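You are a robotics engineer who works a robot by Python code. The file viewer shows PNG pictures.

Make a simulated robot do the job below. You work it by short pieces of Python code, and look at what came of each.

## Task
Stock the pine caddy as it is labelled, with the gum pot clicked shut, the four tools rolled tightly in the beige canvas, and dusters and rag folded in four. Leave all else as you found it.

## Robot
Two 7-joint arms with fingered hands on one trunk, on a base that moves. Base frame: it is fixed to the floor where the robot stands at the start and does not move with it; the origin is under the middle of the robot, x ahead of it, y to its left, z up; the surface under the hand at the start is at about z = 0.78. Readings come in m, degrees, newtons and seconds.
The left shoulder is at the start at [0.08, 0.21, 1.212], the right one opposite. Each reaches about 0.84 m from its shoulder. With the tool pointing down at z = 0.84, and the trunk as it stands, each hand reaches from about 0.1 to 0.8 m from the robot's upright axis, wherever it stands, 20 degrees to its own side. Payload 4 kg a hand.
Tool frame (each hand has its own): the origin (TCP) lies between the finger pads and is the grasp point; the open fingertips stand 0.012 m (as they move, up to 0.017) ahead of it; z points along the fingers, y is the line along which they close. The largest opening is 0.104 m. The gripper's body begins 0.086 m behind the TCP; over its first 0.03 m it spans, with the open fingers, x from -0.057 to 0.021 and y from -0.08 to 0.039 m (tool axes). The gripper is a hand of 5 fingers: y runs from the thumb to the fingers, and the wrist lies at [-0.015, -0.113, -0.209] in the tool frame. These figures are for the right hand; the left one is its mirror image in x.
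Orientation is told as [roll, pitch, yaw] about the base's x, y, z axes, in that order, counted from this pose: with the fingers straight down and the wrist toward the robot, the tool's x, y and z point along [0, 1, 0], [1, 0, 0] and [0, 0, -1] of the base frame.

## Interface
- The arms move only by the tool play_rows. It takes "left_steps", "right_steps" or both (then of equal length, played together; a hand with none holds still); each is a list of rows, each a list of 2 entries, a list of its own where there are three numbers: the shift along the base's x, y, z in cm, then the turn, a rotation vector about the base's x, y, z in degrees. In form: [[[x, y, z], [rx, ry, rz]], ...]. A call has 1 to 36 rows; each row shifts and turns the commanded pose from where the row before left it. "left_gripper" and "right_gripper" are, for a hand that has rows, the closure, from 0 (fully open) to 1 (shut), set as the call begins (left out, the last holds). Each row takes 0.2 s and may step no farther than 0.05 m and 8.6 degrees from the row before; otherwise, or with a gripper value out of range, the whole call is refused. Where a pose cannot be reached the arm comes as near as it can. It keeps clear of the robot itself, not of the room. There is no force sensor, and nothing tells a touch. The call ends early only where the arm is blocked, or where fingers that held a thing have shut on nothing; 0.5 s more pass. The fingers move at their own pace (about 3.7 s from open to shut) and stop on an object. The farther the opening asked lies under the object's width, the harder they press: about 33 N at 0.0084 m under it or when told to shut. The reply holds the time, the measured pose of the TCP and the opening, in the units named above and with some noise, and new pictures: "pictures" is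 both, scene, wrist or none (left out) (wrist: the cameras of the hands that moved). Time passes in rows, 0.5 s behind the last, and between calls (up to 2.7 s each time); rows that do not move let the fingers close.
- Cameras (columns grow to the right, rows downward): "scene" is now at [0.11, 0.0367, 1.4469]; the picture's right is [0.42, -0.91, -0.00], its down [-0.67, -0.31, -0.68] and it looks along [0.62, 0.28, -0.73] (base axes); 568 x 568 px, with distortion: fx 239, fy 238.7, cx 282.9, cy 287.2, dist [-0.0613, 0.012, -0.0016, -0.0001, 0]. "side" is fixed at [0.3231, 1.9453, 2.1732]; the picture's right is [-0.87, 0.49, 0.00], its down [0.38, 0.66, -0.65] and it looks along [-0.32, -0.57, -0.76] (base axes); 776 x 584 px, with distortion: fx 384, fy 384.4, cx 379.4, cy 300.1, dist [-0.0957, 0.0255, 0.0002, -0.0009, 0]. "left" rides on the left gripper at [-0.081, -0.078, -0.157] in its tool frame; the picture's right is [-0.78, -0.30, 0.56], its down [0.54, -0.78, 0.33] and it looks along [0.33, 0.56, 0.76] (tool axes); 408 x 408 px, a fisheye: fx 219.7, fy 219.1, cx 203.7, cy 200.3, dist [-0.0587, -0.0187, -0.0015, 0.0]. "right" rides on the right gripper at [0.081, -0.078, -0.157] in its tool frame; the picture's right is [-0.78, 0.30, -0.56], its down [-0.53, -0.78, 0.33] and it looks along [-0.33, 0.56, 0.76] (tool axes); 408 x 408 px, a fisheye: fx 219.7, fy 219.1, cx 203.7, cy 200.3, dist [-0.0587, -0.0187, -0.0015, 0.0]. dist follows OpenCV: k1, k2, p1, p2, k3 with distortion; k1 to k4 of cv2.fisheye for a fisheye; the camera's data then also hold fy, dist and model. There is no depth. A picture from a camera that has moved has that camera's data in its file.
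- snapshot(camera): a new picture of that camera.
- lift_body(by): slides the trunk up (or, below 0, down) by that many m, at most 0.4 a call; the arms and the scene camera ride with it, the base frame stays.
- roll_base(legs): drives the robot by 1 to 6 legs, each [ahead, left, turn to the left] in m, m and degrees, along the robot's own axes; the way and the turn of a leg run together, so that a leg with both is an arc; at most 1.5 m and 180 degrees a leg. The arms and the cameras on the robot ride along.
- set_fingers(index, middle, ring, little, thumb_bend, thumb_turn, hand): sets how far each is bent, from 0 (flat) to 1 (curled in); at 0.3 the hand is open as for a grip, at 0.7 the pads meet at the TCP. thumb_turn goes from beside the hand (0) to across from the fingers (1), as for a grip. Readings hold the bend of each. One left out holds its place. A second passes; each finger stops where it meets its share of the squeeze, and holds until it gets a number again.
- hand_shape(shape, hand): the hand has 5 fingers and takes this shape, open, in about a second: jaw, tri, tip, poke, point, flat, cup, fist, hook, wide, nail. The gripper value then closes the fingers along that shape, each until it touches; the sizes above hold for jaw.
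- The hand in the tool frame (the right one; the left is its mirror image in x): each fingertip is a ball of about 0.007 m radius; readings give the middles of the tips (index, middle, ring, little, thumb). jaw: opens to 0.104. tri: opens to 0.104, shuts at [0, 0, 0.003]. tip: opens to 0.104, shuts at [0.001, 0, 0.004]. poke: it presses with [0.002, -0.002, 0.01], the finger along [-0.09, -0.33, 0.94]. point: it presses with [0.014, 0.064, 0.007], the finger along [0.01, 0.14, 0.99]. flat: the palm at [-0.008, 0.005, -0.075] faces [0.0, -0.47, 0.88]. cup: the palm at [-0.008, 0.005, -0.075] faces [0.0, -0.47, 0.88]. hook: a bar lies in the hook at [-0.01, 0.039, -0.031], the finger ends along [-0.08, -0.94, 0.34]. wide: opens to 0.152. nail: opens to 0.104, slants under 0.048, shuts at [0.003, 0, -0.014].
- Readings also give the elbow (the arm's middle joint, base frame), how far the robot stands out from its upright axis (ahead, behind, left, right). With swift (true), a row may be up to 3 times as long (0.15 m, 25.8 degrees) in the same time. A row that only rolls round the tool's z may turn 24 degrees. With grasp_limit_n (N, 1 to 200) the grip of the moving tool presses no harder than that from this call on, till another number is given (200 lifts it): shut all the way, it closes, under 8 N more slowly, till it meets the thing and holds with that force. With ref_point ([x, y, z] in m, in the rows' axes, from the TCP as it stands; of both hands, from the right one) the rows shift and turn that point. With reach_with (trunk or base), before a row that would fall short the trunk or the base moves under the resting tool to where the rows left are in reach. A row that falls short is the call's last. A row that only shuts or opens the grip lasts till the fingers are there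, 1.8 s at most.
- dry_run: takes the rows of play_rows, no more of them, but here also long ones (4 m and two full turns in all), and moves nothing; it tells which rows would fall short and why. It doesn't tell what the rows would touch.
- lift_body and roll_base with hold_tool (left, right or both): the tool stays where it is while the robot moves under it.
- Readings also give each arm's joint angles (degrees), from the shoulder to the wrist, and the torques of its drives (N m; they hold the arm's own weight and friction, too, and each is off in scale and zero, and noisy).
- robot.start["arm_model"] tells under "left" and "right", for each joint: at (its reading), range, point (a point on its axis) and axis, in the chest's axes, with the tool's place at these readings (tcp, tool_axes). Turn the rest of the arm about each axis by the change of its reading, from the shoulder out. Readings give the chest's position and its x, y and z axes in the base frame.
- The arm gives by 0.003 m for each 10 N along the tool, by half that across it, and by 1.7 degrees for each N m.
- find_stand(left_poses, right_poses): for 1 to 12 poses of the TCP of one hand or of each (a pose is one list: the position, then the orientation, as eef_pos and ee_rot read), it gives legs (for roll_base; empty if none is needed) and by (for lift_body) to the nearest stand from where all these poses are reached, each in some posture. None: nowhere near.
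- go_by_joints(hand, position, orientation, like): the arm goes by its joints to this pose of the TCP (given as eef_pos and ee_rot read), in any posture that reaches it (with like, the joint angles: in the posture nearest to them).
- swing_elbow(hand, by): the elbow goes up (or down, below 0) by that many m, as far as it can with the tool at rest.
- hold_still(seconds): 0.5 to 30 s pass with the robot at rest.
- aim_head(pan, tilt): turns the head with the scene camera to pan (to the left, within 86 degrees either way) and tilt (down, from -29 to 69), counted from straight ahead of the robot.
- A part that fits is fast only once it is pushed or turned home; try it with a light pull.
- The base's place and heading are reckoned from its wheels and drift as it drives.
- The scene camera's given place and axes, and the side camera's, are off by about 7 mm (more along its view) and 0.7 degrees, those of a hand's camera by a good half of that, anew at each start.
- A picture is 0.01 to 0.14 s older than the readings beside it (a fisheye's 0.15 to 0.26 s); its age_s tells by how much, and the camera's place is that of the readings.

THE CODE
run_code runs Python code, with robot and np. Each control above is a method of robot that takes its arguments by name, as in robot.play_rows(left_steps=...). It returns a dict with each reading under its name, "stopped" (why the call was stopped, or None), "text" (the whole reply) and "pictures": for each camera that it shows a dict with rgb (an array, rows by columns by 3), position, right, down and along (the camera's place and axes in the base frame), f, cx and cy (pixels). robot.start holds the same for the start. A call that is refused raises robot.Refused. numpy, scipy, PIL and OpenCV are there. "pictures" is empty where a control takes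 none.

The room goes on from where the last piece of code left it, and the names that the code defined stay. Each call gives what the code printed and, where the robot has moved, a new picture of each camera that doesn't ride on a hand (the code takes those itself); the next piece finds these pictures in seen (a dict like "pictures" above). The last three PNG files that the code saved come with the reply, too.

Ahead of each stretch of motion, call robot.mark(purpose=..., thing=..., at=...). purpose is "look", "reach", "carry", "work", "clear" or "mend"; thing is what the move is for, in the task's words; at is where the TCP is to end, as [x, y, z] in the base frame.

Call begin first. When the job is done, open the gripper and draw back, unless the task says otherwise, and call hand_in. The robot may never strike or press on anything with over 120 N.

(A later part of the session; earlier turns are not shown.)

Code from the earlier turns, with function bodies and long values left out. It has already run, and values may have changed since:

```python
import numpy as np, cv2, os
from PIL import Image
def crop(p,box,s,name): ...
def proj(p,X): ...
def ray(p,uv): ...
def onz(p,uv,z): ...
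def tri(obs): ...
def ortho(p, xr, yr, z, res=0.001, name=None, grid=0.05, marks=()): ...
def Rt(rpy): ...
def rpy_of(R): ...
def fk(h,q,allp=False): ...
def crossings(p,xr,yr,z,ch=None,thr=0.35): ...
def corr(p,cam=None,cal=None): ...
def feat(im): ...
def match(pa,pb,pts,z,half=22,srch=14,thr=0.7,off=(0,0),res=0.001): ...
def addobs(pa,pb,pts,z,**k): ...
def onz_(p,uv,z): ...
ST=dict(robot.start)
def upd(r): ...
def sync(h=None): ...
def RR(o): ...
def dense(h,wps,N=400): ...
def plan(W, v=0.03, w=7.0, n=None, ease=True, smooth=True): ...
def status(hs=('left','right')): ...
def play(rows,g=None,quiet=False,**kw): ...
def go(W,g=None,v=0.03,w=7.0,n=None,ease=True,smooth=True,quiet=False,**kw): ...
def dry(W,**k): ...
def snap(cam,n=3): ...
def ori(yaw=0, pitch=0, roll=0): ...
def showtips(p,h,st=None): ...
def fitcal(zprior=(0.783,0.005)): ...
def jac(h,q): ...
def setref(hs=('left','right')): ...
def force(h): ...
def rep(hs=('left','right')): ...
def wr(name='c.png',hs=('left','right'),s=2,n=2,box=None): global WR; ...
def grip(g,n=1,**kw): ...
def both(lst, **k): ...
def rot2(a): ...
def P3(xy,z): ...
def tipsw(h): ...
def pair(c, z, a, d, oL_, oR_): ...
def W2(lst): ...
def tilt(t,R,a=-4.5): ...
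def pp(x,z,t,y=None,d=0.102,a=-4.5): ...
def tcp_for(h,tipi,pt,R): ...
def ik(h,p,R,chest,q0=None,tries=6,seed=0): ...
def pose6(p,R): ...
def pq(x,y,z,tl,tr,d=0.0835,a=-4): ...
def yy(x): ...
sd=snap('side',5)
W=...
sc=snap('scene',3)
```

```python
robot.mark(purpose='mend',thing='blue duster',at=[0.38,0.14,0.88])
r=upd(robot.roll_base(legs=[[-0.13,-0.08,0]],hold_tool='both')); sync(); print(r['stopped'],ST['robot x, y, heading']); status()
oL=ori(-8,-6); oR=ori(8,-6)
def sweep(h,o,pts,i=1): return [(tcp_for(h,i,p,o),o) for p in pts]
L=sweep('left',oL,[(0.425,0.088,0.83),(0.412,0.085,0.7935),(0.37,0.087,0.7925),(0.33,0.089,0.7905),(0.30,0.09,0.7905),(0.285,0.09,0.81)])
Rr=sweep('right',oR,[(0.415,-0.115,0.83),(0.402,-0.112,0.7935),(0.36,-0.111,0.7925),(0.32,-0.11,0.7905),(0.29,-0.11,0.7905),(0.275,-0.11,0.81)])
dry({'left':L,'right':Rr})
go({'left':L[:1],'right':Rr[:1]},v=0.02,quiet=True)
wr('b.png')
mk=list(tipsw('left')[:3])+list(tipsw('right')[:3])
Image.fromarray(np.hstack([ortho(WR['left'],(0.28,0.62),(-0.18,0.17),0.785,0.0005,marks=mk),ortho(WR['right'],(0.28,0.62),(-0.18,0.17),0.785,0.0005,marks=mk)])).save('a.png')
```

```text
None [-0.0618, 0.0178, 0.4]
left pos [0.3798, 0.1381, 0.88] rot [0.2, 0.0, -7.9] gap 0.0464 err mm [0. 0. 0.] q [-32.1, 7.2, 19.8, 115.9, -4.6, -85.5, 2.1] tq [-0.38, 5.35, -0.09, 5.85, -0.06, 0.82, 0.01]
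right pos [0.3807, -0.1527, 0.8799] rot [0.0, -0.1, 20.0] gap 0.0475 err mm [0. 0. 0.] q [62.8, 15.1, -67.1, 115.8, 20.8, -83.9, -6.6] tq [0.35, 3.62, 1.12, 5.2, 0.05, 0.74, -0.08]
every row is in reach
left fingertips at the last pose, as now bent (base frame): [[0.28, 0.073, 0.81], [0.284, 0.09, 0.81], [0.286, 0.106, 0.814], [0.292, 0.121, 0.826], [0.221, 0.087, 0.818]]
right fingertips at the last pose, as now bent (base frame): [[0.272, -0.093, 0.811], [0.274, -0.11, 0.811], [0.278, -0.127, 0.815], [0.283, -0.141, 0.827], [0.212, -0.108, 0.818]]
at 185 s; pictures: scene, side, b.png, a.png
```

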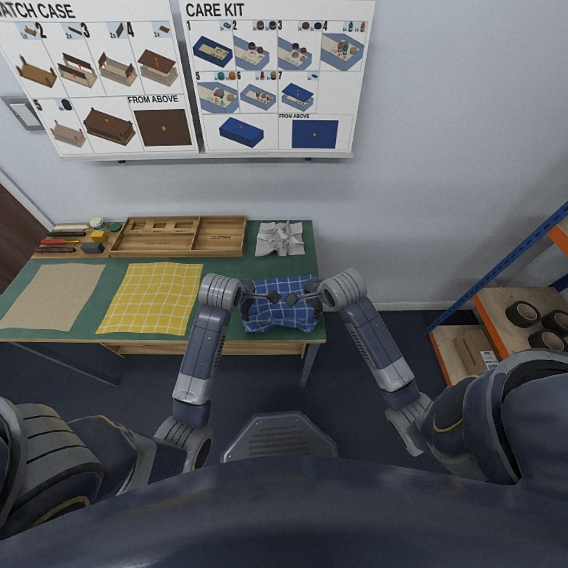

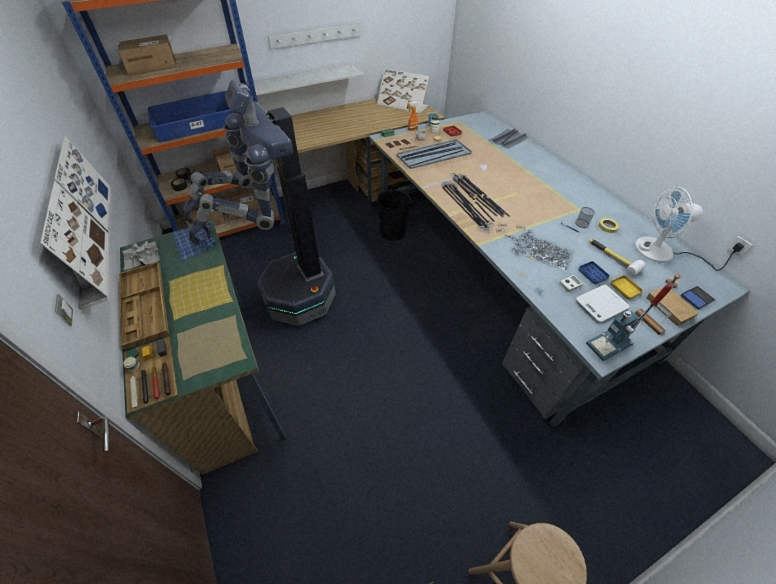

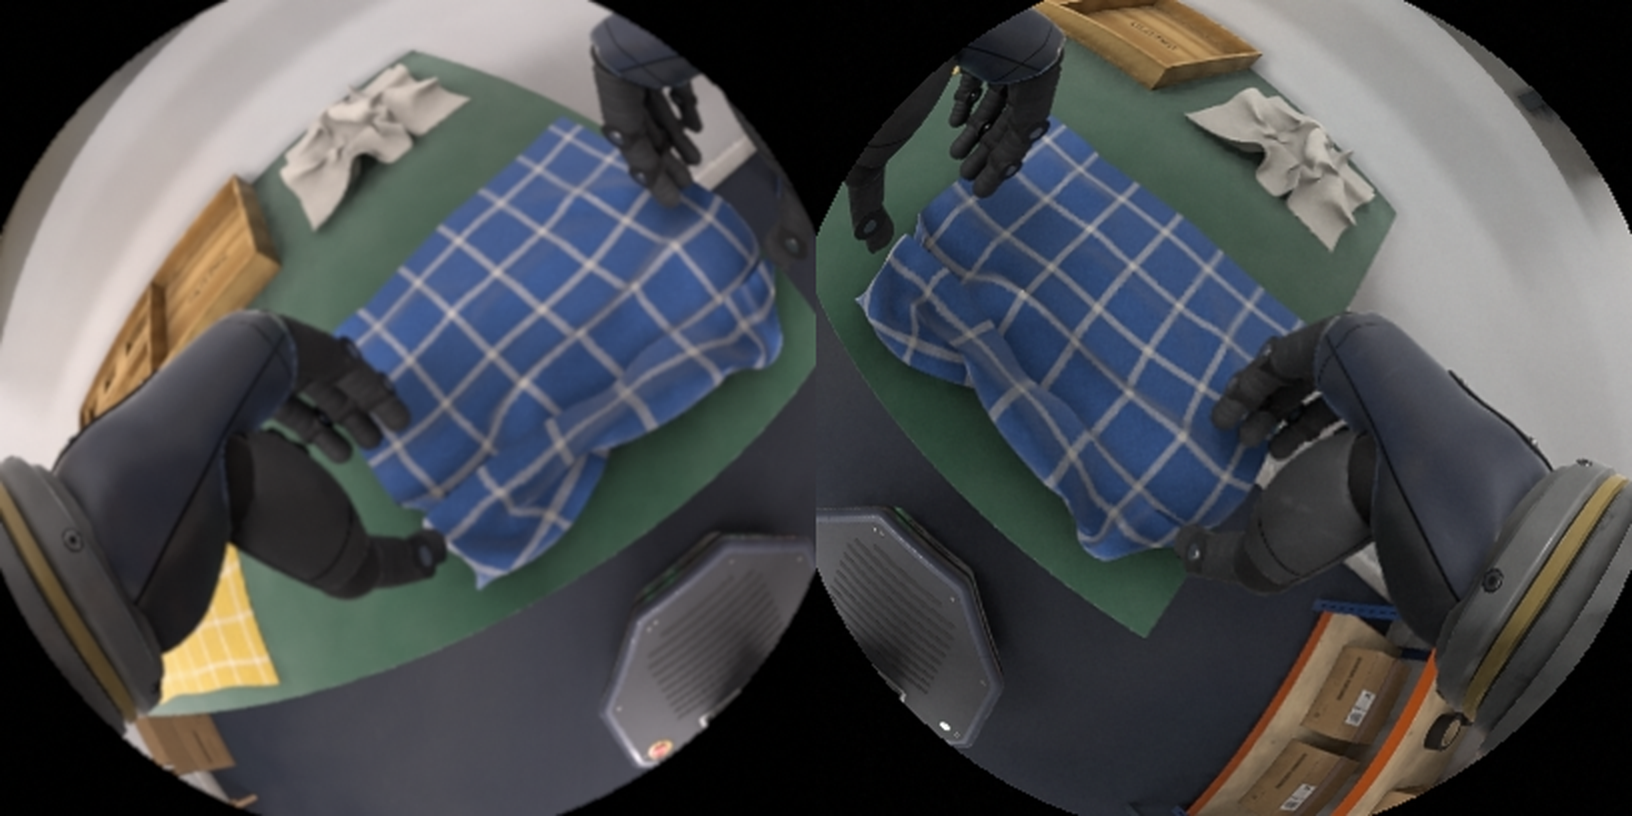

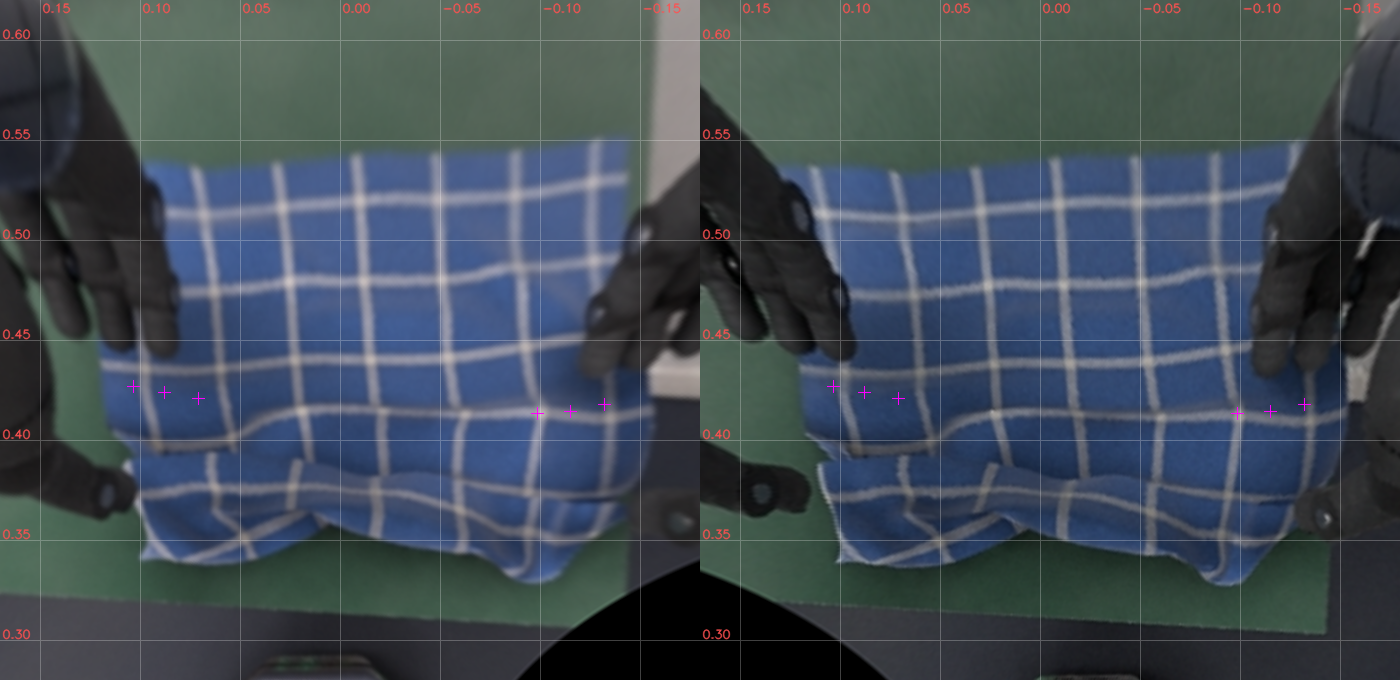

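```python
status(); print(ST['robot x, y, heading'],ST['chest position'])
p=robot.snapshot(camera='left')['pictures']['left']; print(p['position'],WR['left']['raw']['position'])
```

```text
left pos [0.3923, 0.0809, 0.8376] rot [0.1, 6.1, -8.0] gap 0.0464 err mm [-0.8 -0.1  0.5] q [-36.5, 13.0, 15.6, 102.2, -9.7, -84.2, 10.2] tq [-0.01, 6.77, 0.02, 6.02, -0.05, 0.87, -0.04]
right pos [0.3843, -0.1083, 0.8383] rot [-0.3, 5.8, 8.1] gap 0.0475 err mm [-0.4  0.1  0.6] q [47.4, 16.2, -68.3, 108.3, 6.3, -83.8, 17.4] tq [0.36, 4.4, 1.24, 5.49, -0.14, 0.79, -0.06]
[-0.0618, 0.0179, 0.4] [-0.0599, 0.0161, 1.2115]
[0.3218 0.0088 1.0018] [0.3218 0.0088 1.0018]
at 185 s; pictures: none, as the robot has not moved
```

```python
oL=ori(-8,-7); oR=ori(8,-7)
def tipc(h,c,i=1):
    s=1 if h=='right' else -1; hw=0.0075+0.052*(1-c)
    return np.array([[0.006*s,hw,0.004],[-0.011*s,hw,0.004],[-0.028*s,hw,0.0],[-0.043*s,hw,-0.012],[0,-hw,0.003]][i])
def sweep(h,o,pts,c,i=1): return [(np.array(p)-o@tipc(h,c,i),o) for p in pts]
L=sweep('left',oL,[(0.428,0.088,0.812),(0.414,0.085,0.7935),(0.37,0.087,0.7925),(0.33,0.089,0.7905),(0.30,0.09,0.7905),(0.29,0.09,0.83)],0)
Rr=sweep('right',oR,[(0.415,-0.115,0.812),(0.402,-0.112,0.7935),(0.36,-0.111,0.7925),(0.32,-0.11,0.7905),(0.29,-0.11,0.7905),(0.28,-0.11,0.83)],0)
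dry({'left':L,'right':Rr})
robot.mark(purpose='mend',thing='blue duster',at=[0.235,0.09,0.80])
go({'left':L[:1],'right':Rr[:1]},g={'left':0,'right':0},n=9,quiet=True)
go({'left':L[1:],'right':Rr[1:]},v=0.01,ease=False)
wr('b.png')
sc=snap('scene',3)
Image.fromarray(np.hstack([ortho(WR['left'],(0.22,0.58),(-0.18,0.17),0.785,0.0006),ortho(WR['right'],(0.22,0.58),(-0.18,0.17),0.785,0.0006),ortho(sc,(0.22,0.58),(-0.18,0.17),0.785,0.0006)])).save('a.png')
```

```text
every row is in reach
left fingertips at the last pose, as now bent (base frame): [[0.258, 0.078, 0.834], [0.261, 0.094, 0.834], [0.264, 0.11, 0.838], [0.269, 0.125, 0.849], [0.199, 0.092, 0.842]]
right fingertips at the last pose, as now bent (base frame): [[0.247, -0.097, 0.834], [0.25, -0.114, 0.834], [0.254, -0.13, 0.838], [0.259, -0.145, 0.85], [0.187, -0.111, 0.842]]
left pos [0.2294, 0.0876, 0.8412] rot [0.0, 7.1, -7.9] gap 0.1026 err mm [-1.1  0.3 -0. ] q [-44.8, -15.1, 2.6, 128.2, -15.6, -87.8, 31.1] tq [0.22, 1.84, 0.72, 5.83, -0.23, 0.6, -0.06]
right pos [0.2202, -0.1068, 0.8418] rot [-0.1, 6.8, 8.1] gap 0.0979 err mm [-0.3  0.5  0.6] q [24.6, -34.4, -33.9, 134.2, -14.9, -73.8, -8.1] tq [0.3, -1.47, -1.63, 5.46, 0.17, 0.62, -0.06]
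at 192 s; pictures: scene, side, b.png, a.png
```

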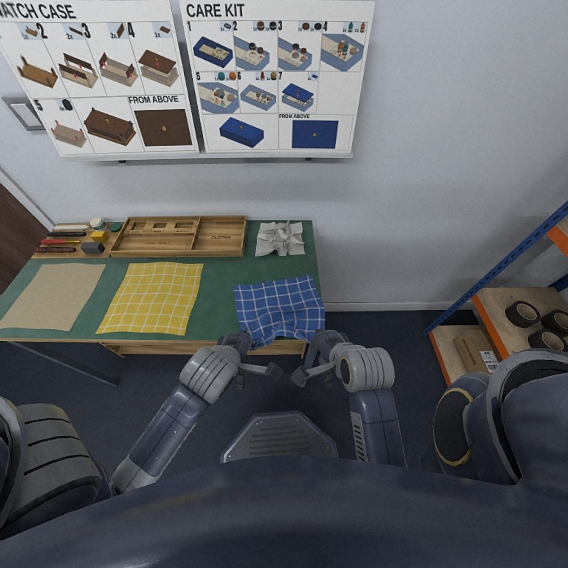

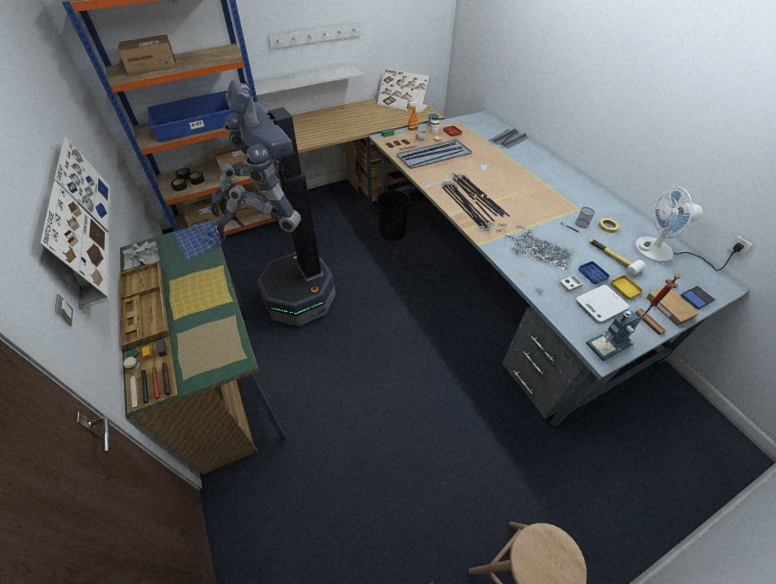

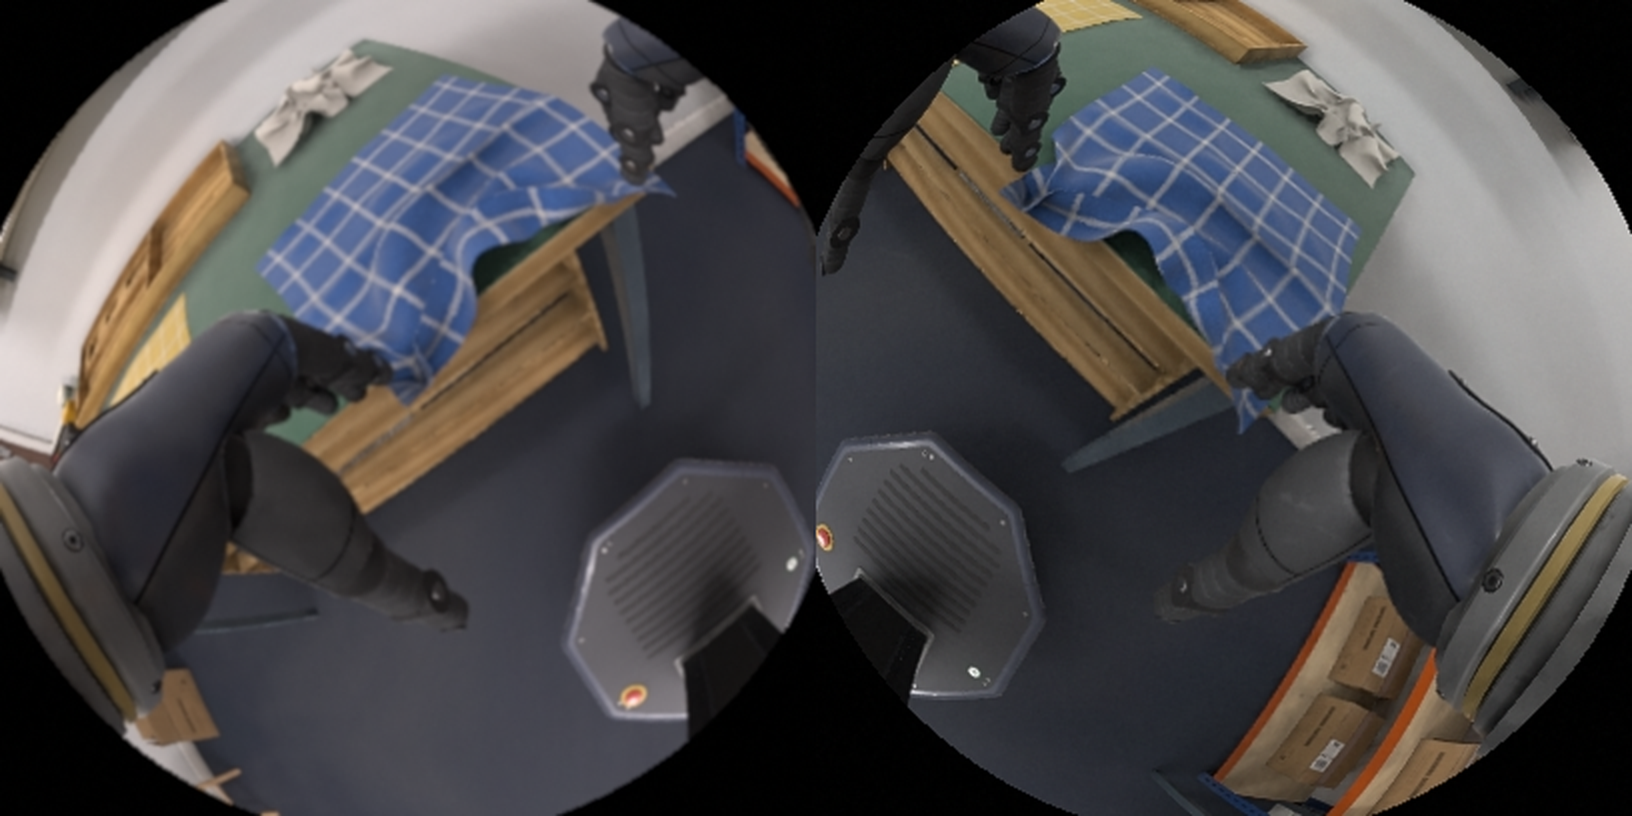

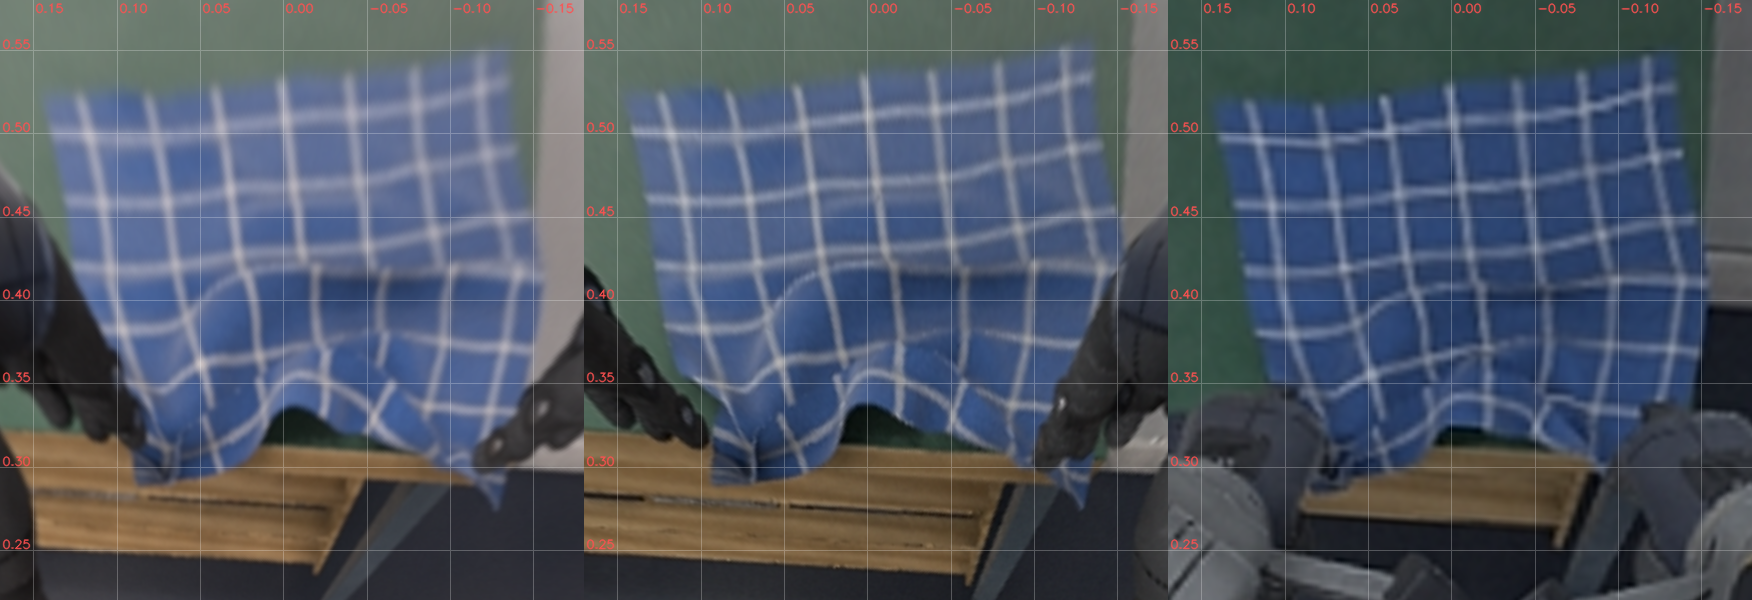

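```python
wr(n=5)
crop(WR['left'],(150,110,270,220),8,'a.png'); crop(WR['right'],(70,50,190,150),8,'b.png')
print(tri([(WR['left'],(677/2,196/2)),(WR['right'],((1240-816)/2,432/2))]))
print(tri([(WR['left'],(408/2,405/2)),(WR['right'],((1003-816)/2,192/2))]))
```

```text
(array([ 0.2733, -0.1277,  0.7866]), [array([-0.7, -1. ]), array([-0.9,  0.7])])
(array([0.281 , 0.0819, 0.7995]), [array([-0.5, -0.8]), array([-0.7,  0.5])])
at 192 s; pictures: c.png, a.png, b.png
```

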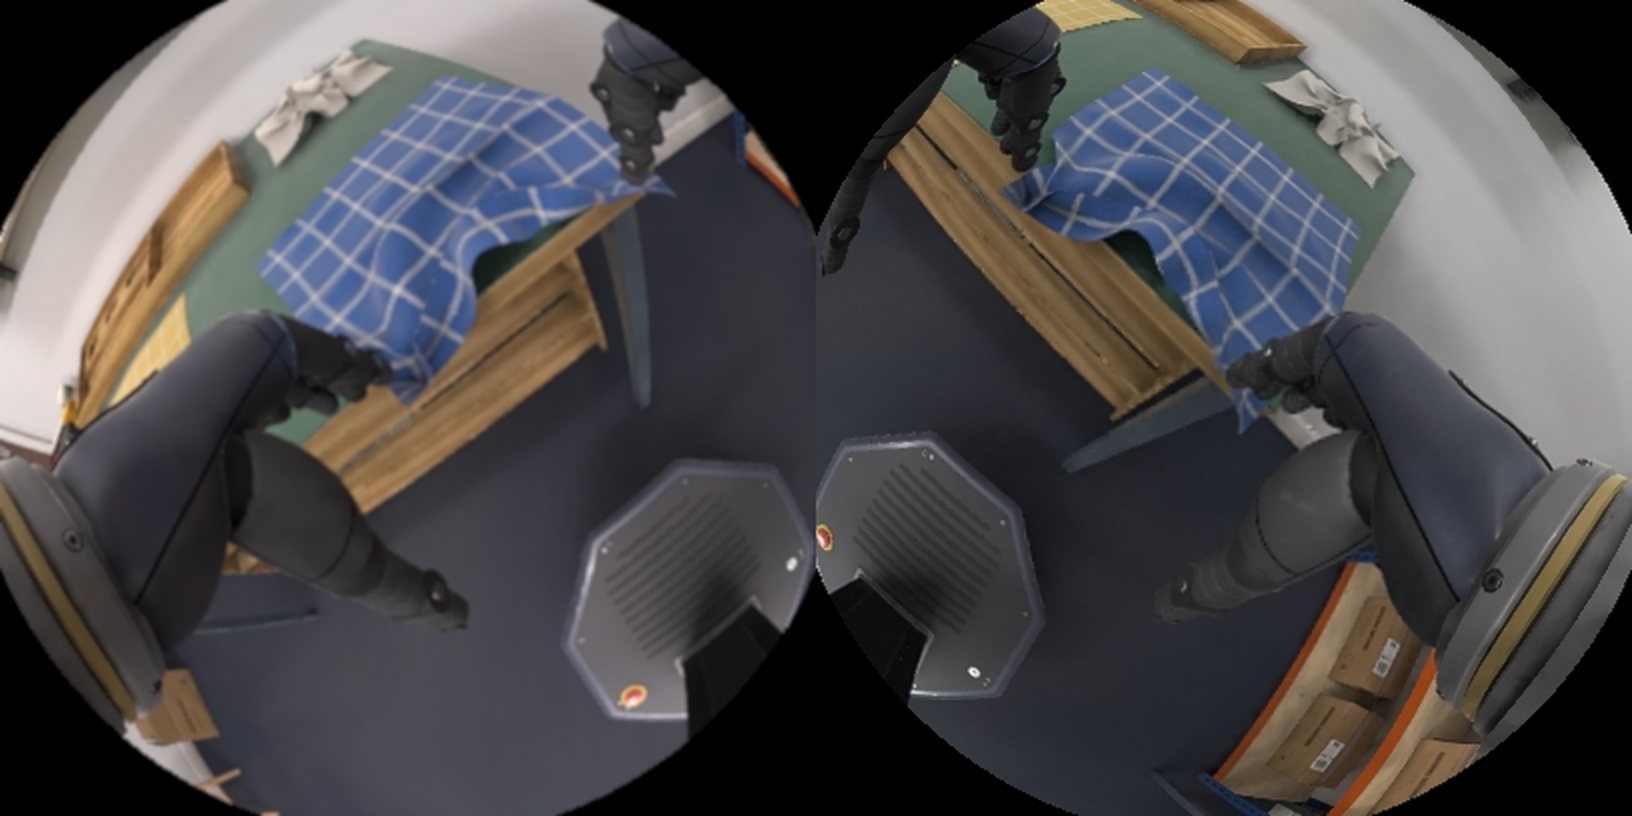

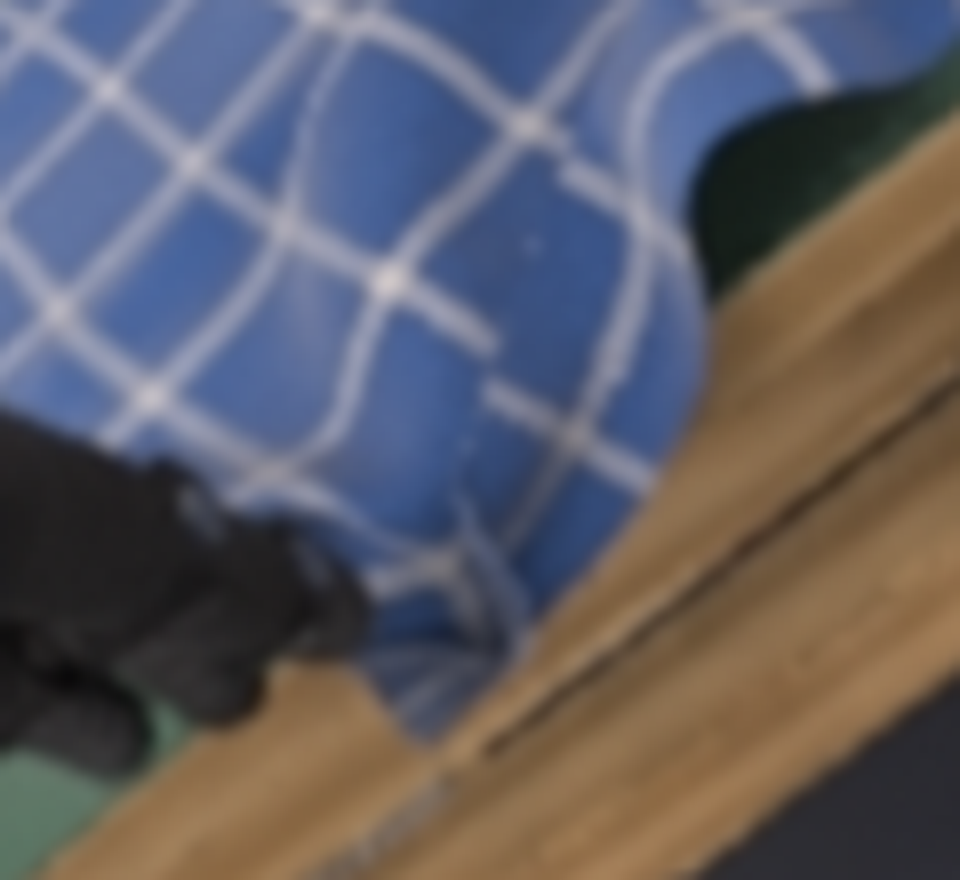

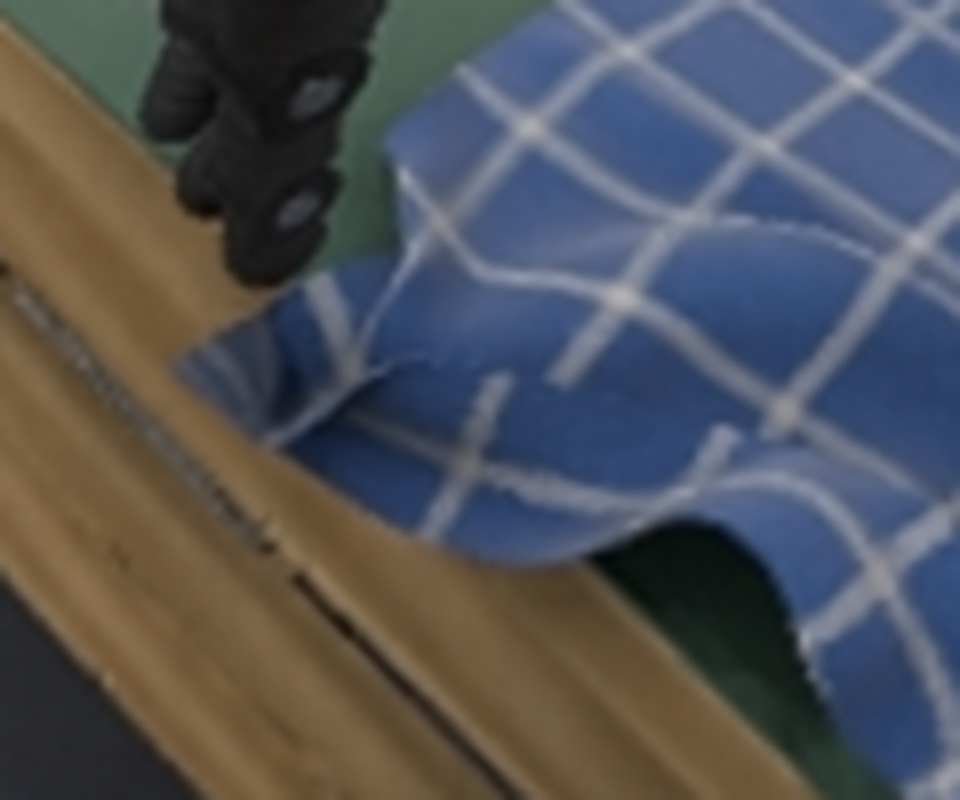

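```python
oL=ori(-15,48); oR=ori(12,48)
cL=np.array([0.291,0.076,0.794]); cR=np.array([0.285,-0.121,0.785])
def fw(o): v=o[:,2].copy(); v[2]=0; return v/np.linalg.norm(v)
L=[(np.array([0.225,0.095,0.825]),ori(-12,22)),(cL-fw(oL)*0.045+[0,0,0.004],oL),(cL,oL)]
Rr=[(np.array([0.218,-0.125,0.82]),ori(10,22)),(cR-fw(oR)*0.045+[0,0,0.004],oR),(cR,oR)]
dry({'left':L,'right':Rr})
robot.mark(purpose='reach',thing='blue duster',at=list(cL))
go({'left':L[:2],'right':Rr[:2]},g={'left':0.45,'right':0.45},v=0.015)
def wrm(marks,name='c.png',hs=('left','right'),box=(100,120,308,328),s=4,n=3):
    global WR
    WR={h:snap(h,n) for h in hs}; ims=[]
    for h in hs:
        im=cv2.resize(WR[h]['rgb'][box[1]:box[3],box[0]:box[2]],None,fx=s,fy=s,interpolation=cv2.INTER_CUBIC)
        for m in marks:
            u_=proj(WR[h],m); cv2.drawMarker(im,(int((u_[0]-box[0]+.5)*s),int((u_[1]-box[1]+.5)*s)),(255,0,255),cv2.MARKER_CROSS,14,1)
        ims.append(im)
    Image.fromarray(np.hstack(ims)).save(name)
wrm([cL,cR],'a.png'); wr()
```

```text
every row is in reach
left fingertips at the last pose, as now bent (base frame): [[0.328, 0.06, 0.834], [0.334, 0.076, 0.835], [0.336, 0.092, 0.839], [0.325, 0.111, 0.849], [0.253, 0.086, 0.748]]
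right fingertips at the last pose, as now bent (base frame): [[0.322, -0.107, 0.824], [0.328, -0.123, 0.827], [0.33, -0.14, 0.83], [0.316, -0.158, 0.837], [0.246, -0.129, 0.74]]
left pos [0.2469, 0.0877, 0.7978] rot [-0.4, -48.0, -14.7] gap 0.0569 err mm [-0.6  0.1 -0.2] q [-57.4, -39.2, -5.5, 97.8, -113.9, -52.3, 126.5] tq [-0.52, -2.3, 0.65, 6.01, -0.81, -0.89, 0.02]
right pos [0.2401, -0.1305, 0.7893] rot [-0.2, -48.0, 12.2] gap 0.0565 err mm [-0.9 -0.1  0.3] q [-19.6, -49.0, -0.1, 97.2, 13.2, 37.5, -10.1] tq [0.3, -4.84, -0.24, 6.01, -0.12, 1.2, -0.1]
at 194 s; pictures: scene, side, a.png, c.png
```

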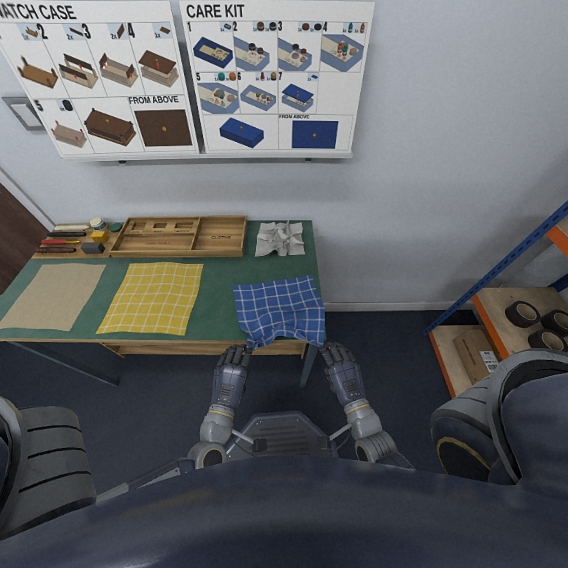

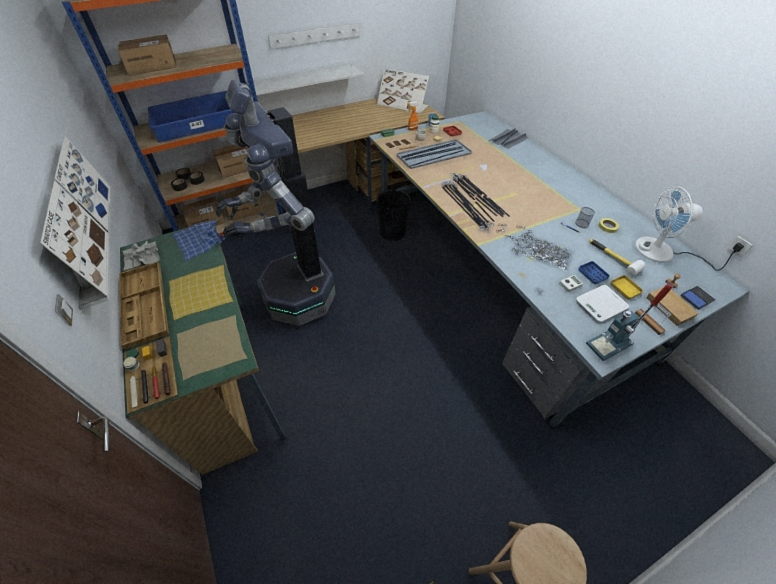

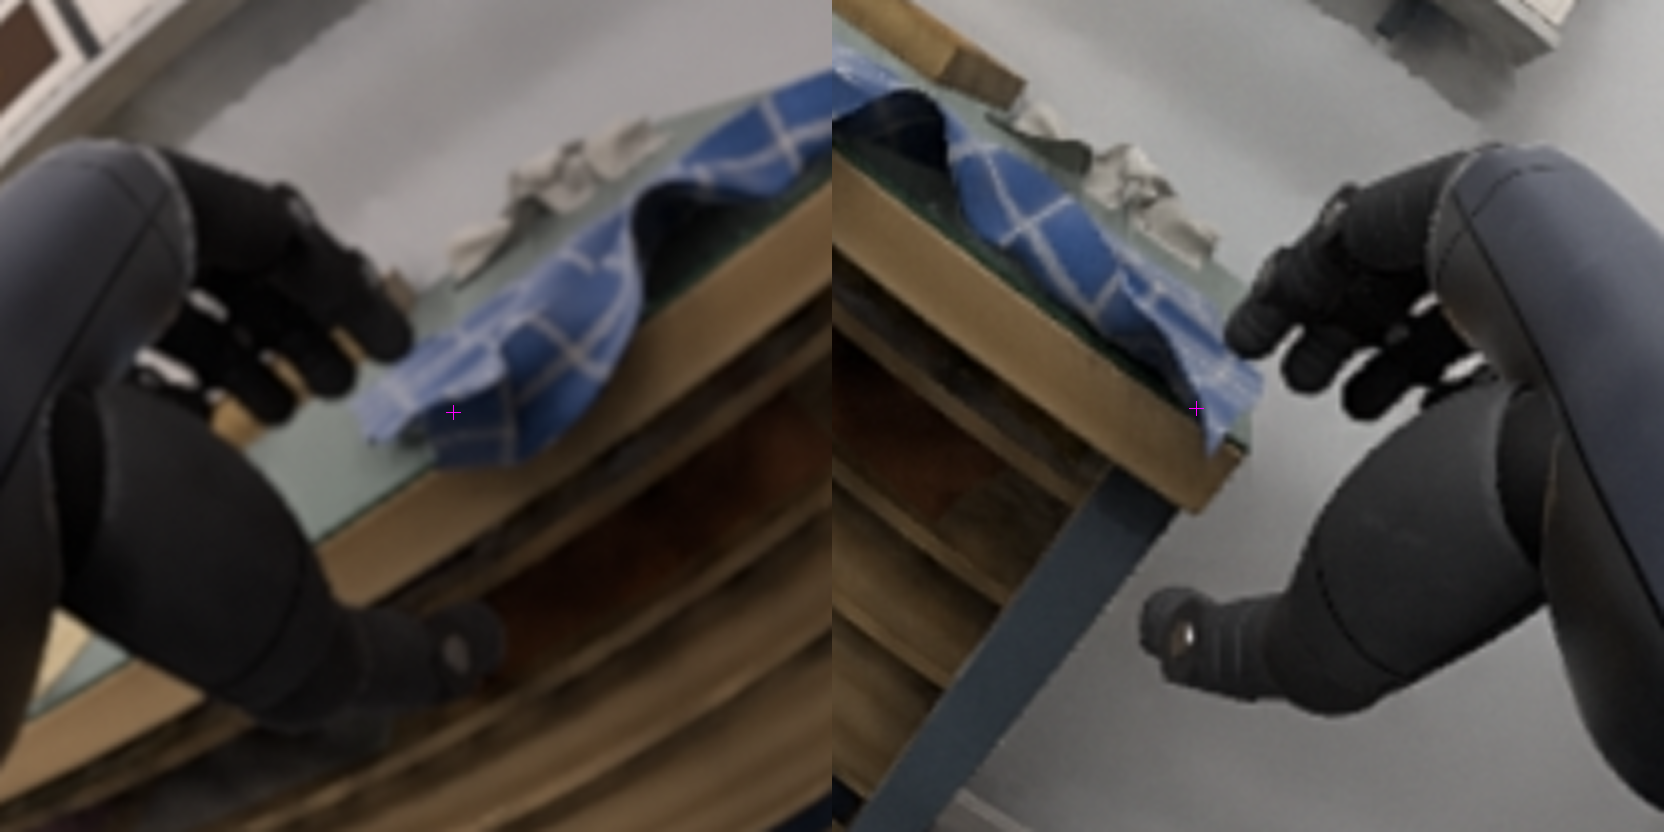

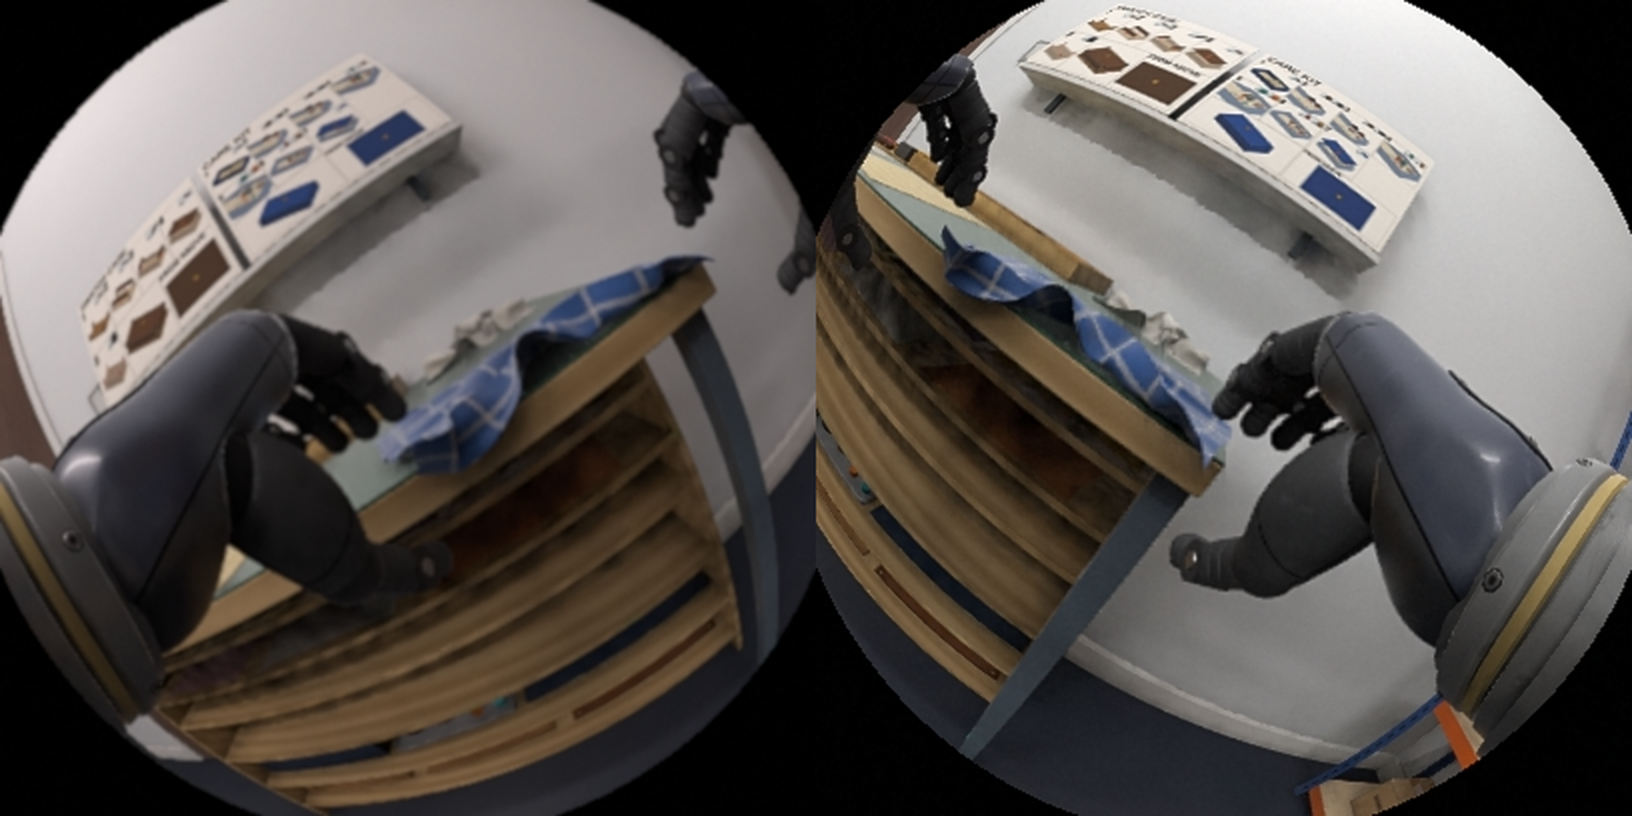

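```python
print('L tip',tri([(WR['left'],(100+378/4-.5,120+443/4-.5)),(WR['right'],(64.5-.5,113-.5))]))
print('L bulge',tri([(WR['left'],(100+440/4-.5,120+465/4-.5)),(WR['right'],(65-.5,138.5-.5))]))
print('R tip',tri([(WR['left'],(714/2-.5,259/2-.5)),(WR['right'],(100+(1211-832)/4-.5,120+455/4-.5))]))
sc=snap('scene',6); crop(sc,(225,270,335,360),10,'a.png')
crop(WR['right'],(40,90,130,170),10,'b.png'); crop(WR['left'],(175,165,275,250),10,'c.png')
```

```text
L tip (array([0.2974, 0.0979, 0.7973]), [array([0.2, 0.4]), array([ 0.2, -0.3])])
L bulge (array([0.3299, 0.093 , 0.7684]), [array([2.9, 3.9]), array([ 2.4, -3.5])])
R tip (array([ 0.2717, -0.1295,  0.7815]), [array([0.7, 1. ]), array([ 0.8, -1.1])])
at 194 s; pictures: a.png, b.png, c.png
```

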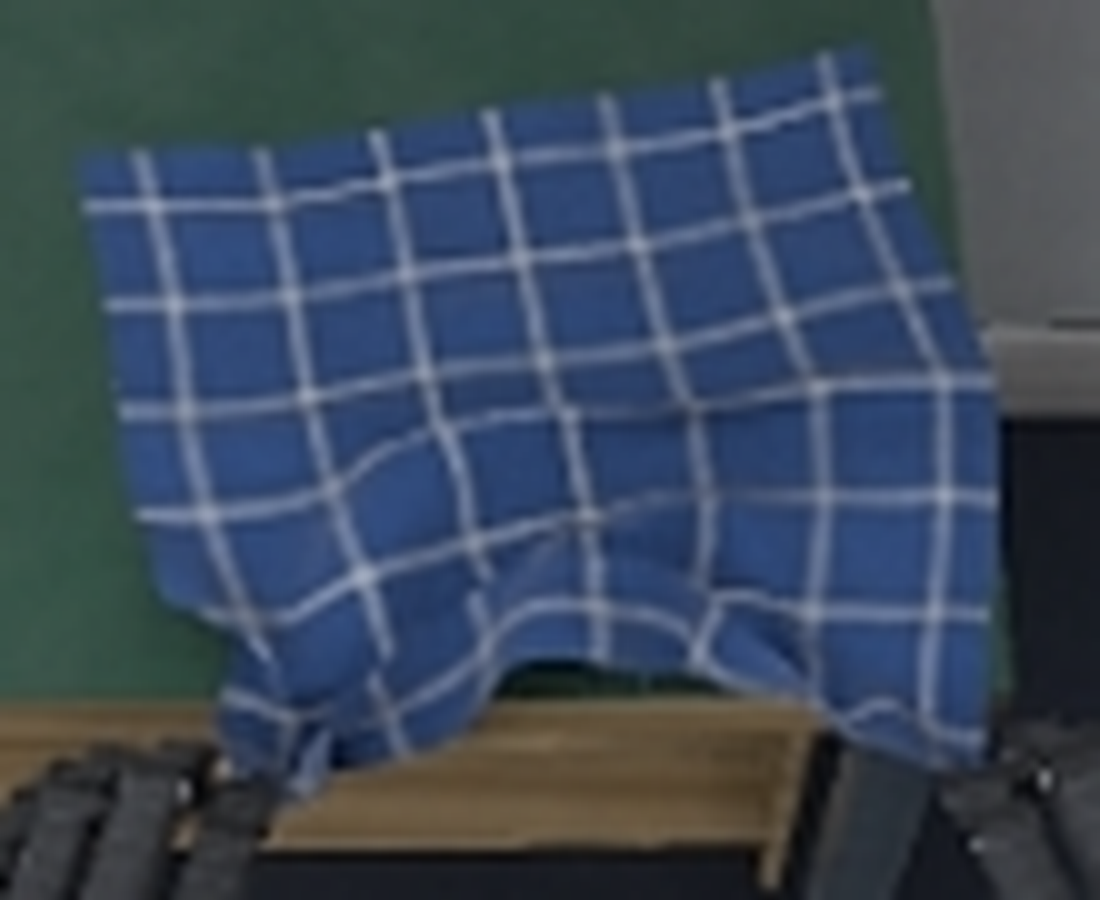

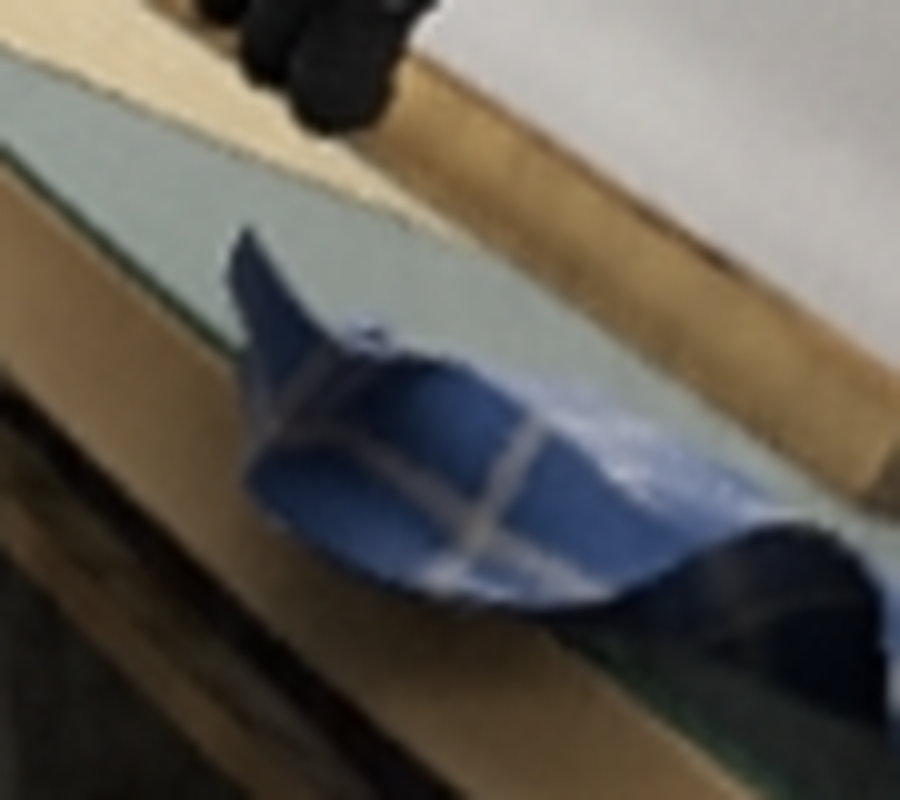

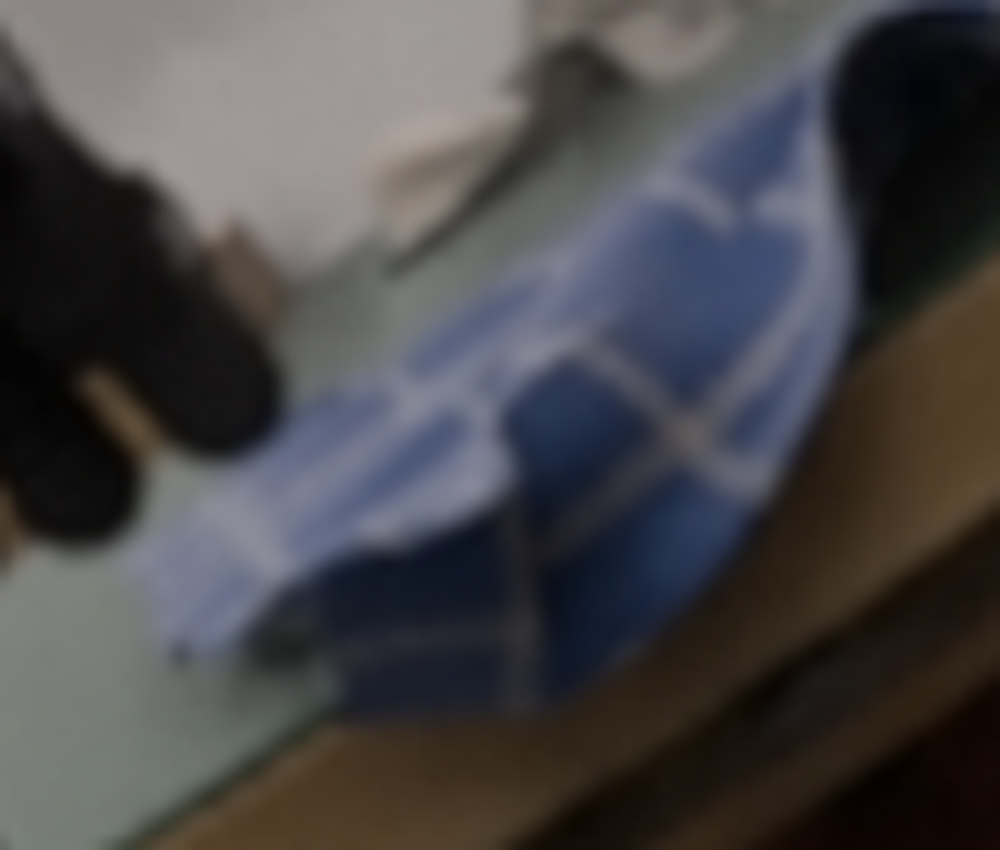

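```python
t1=tri([(WR['left'],(209,236)),(WR['right'],(64,112.5))]); t2=tri([(WR['left'],(226.5,228)),(WR['right'],(66.5,132.5))]); print(t1,t2)
```

```text
(array([0.2769, 0.0844, 0.7942]), [array([-2.7, -5.4]), array([-3.3,  3.5])]) (array([0.2879, 0.0676, 0.7811]), [array([0.3, 0.5]), array([ 0.3, -0.4])])
at 194 s; pictures: none, as the robot has not moved
```

```python
oL=ori(-15,60); oR=ori(12,60)
cL=np.array([0.285,0.072,0.785]); cR=np.array([0.284,-0.122,0.783])
W={'left':[(cL,oL)],'right':[(cR,oR)]}; dry(W)
go(W,g={'left':0.6,'right':0.6},v=0.009)
wrm([cL,cR],'a.png')
robot.mark(purpose='work',thing='blue duster',at=[0.51,0.12,0.80])
grip({'left':1,'right':1},1); rep()
wrm([cL,cR],'b.png')
```

```text
every row is in reach
left fingertips at the last pose, as now bent (base frame): [[0.304, 0.061, 0.814], [0.308, 0.077, 0.814], [0.309, 0.094, 0.816], [0.304, 0.112, 0.824], [0.269, 0.076, 0.752]]
right fingertips at the last pose, as now bent (base frame): [[0.302, -0.111, 0.812], [0.306, -0.128, 0.813], [0.306, -0.145, 0.815], [0.3, -0.162, 0.822], [0.268, -0.125, 0.751]]
left pos [0.2842, 0.072, 0.7856] rot [0.0, -60.2, -15.2] gap 0.0428 err mm [-0.8  0.   0.6] q [-63.0, -28.7, 0.2, 81.3, -124.8, -62.7, 139.0] tq [0.04, -1.62, 0.65, 6.12, -0.65, -0.95, -0.07]
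right pos [0.2836, -0.1219, 0.7843] rot [-0.5, -59.9, 12.6] gap 0.0403 err mm [-0.4  0.1  1.3] q [-22.8, -37.0, 1.6, 83.4, 12.6, 51.2, -8.5] tq [-0.31, -2.77, -0.05, 5.84, -0.14, 1.21, -0.08]
l cmd z 0.7850 err [-1.   0.1  0.5] F [ 17.  -11.8  -7.5] gap 0.0 tipz [  3.4   4.5   0.2 -12.1   2. ] tipy [ 2.2 -0.3 -0.2  1.7 -4.1]
r cmd z 0.7830 err [-1.1  0.1  1. ] F [26.8  3.3 -6.8] gap 0.0 tipz [  4.    5.3   0.  -11.9   3.6] tipy [ 2.1  3.3 -0.5  2.2 -2.6]
at 199 s; pictures: scene, side, a.png, b.png
```

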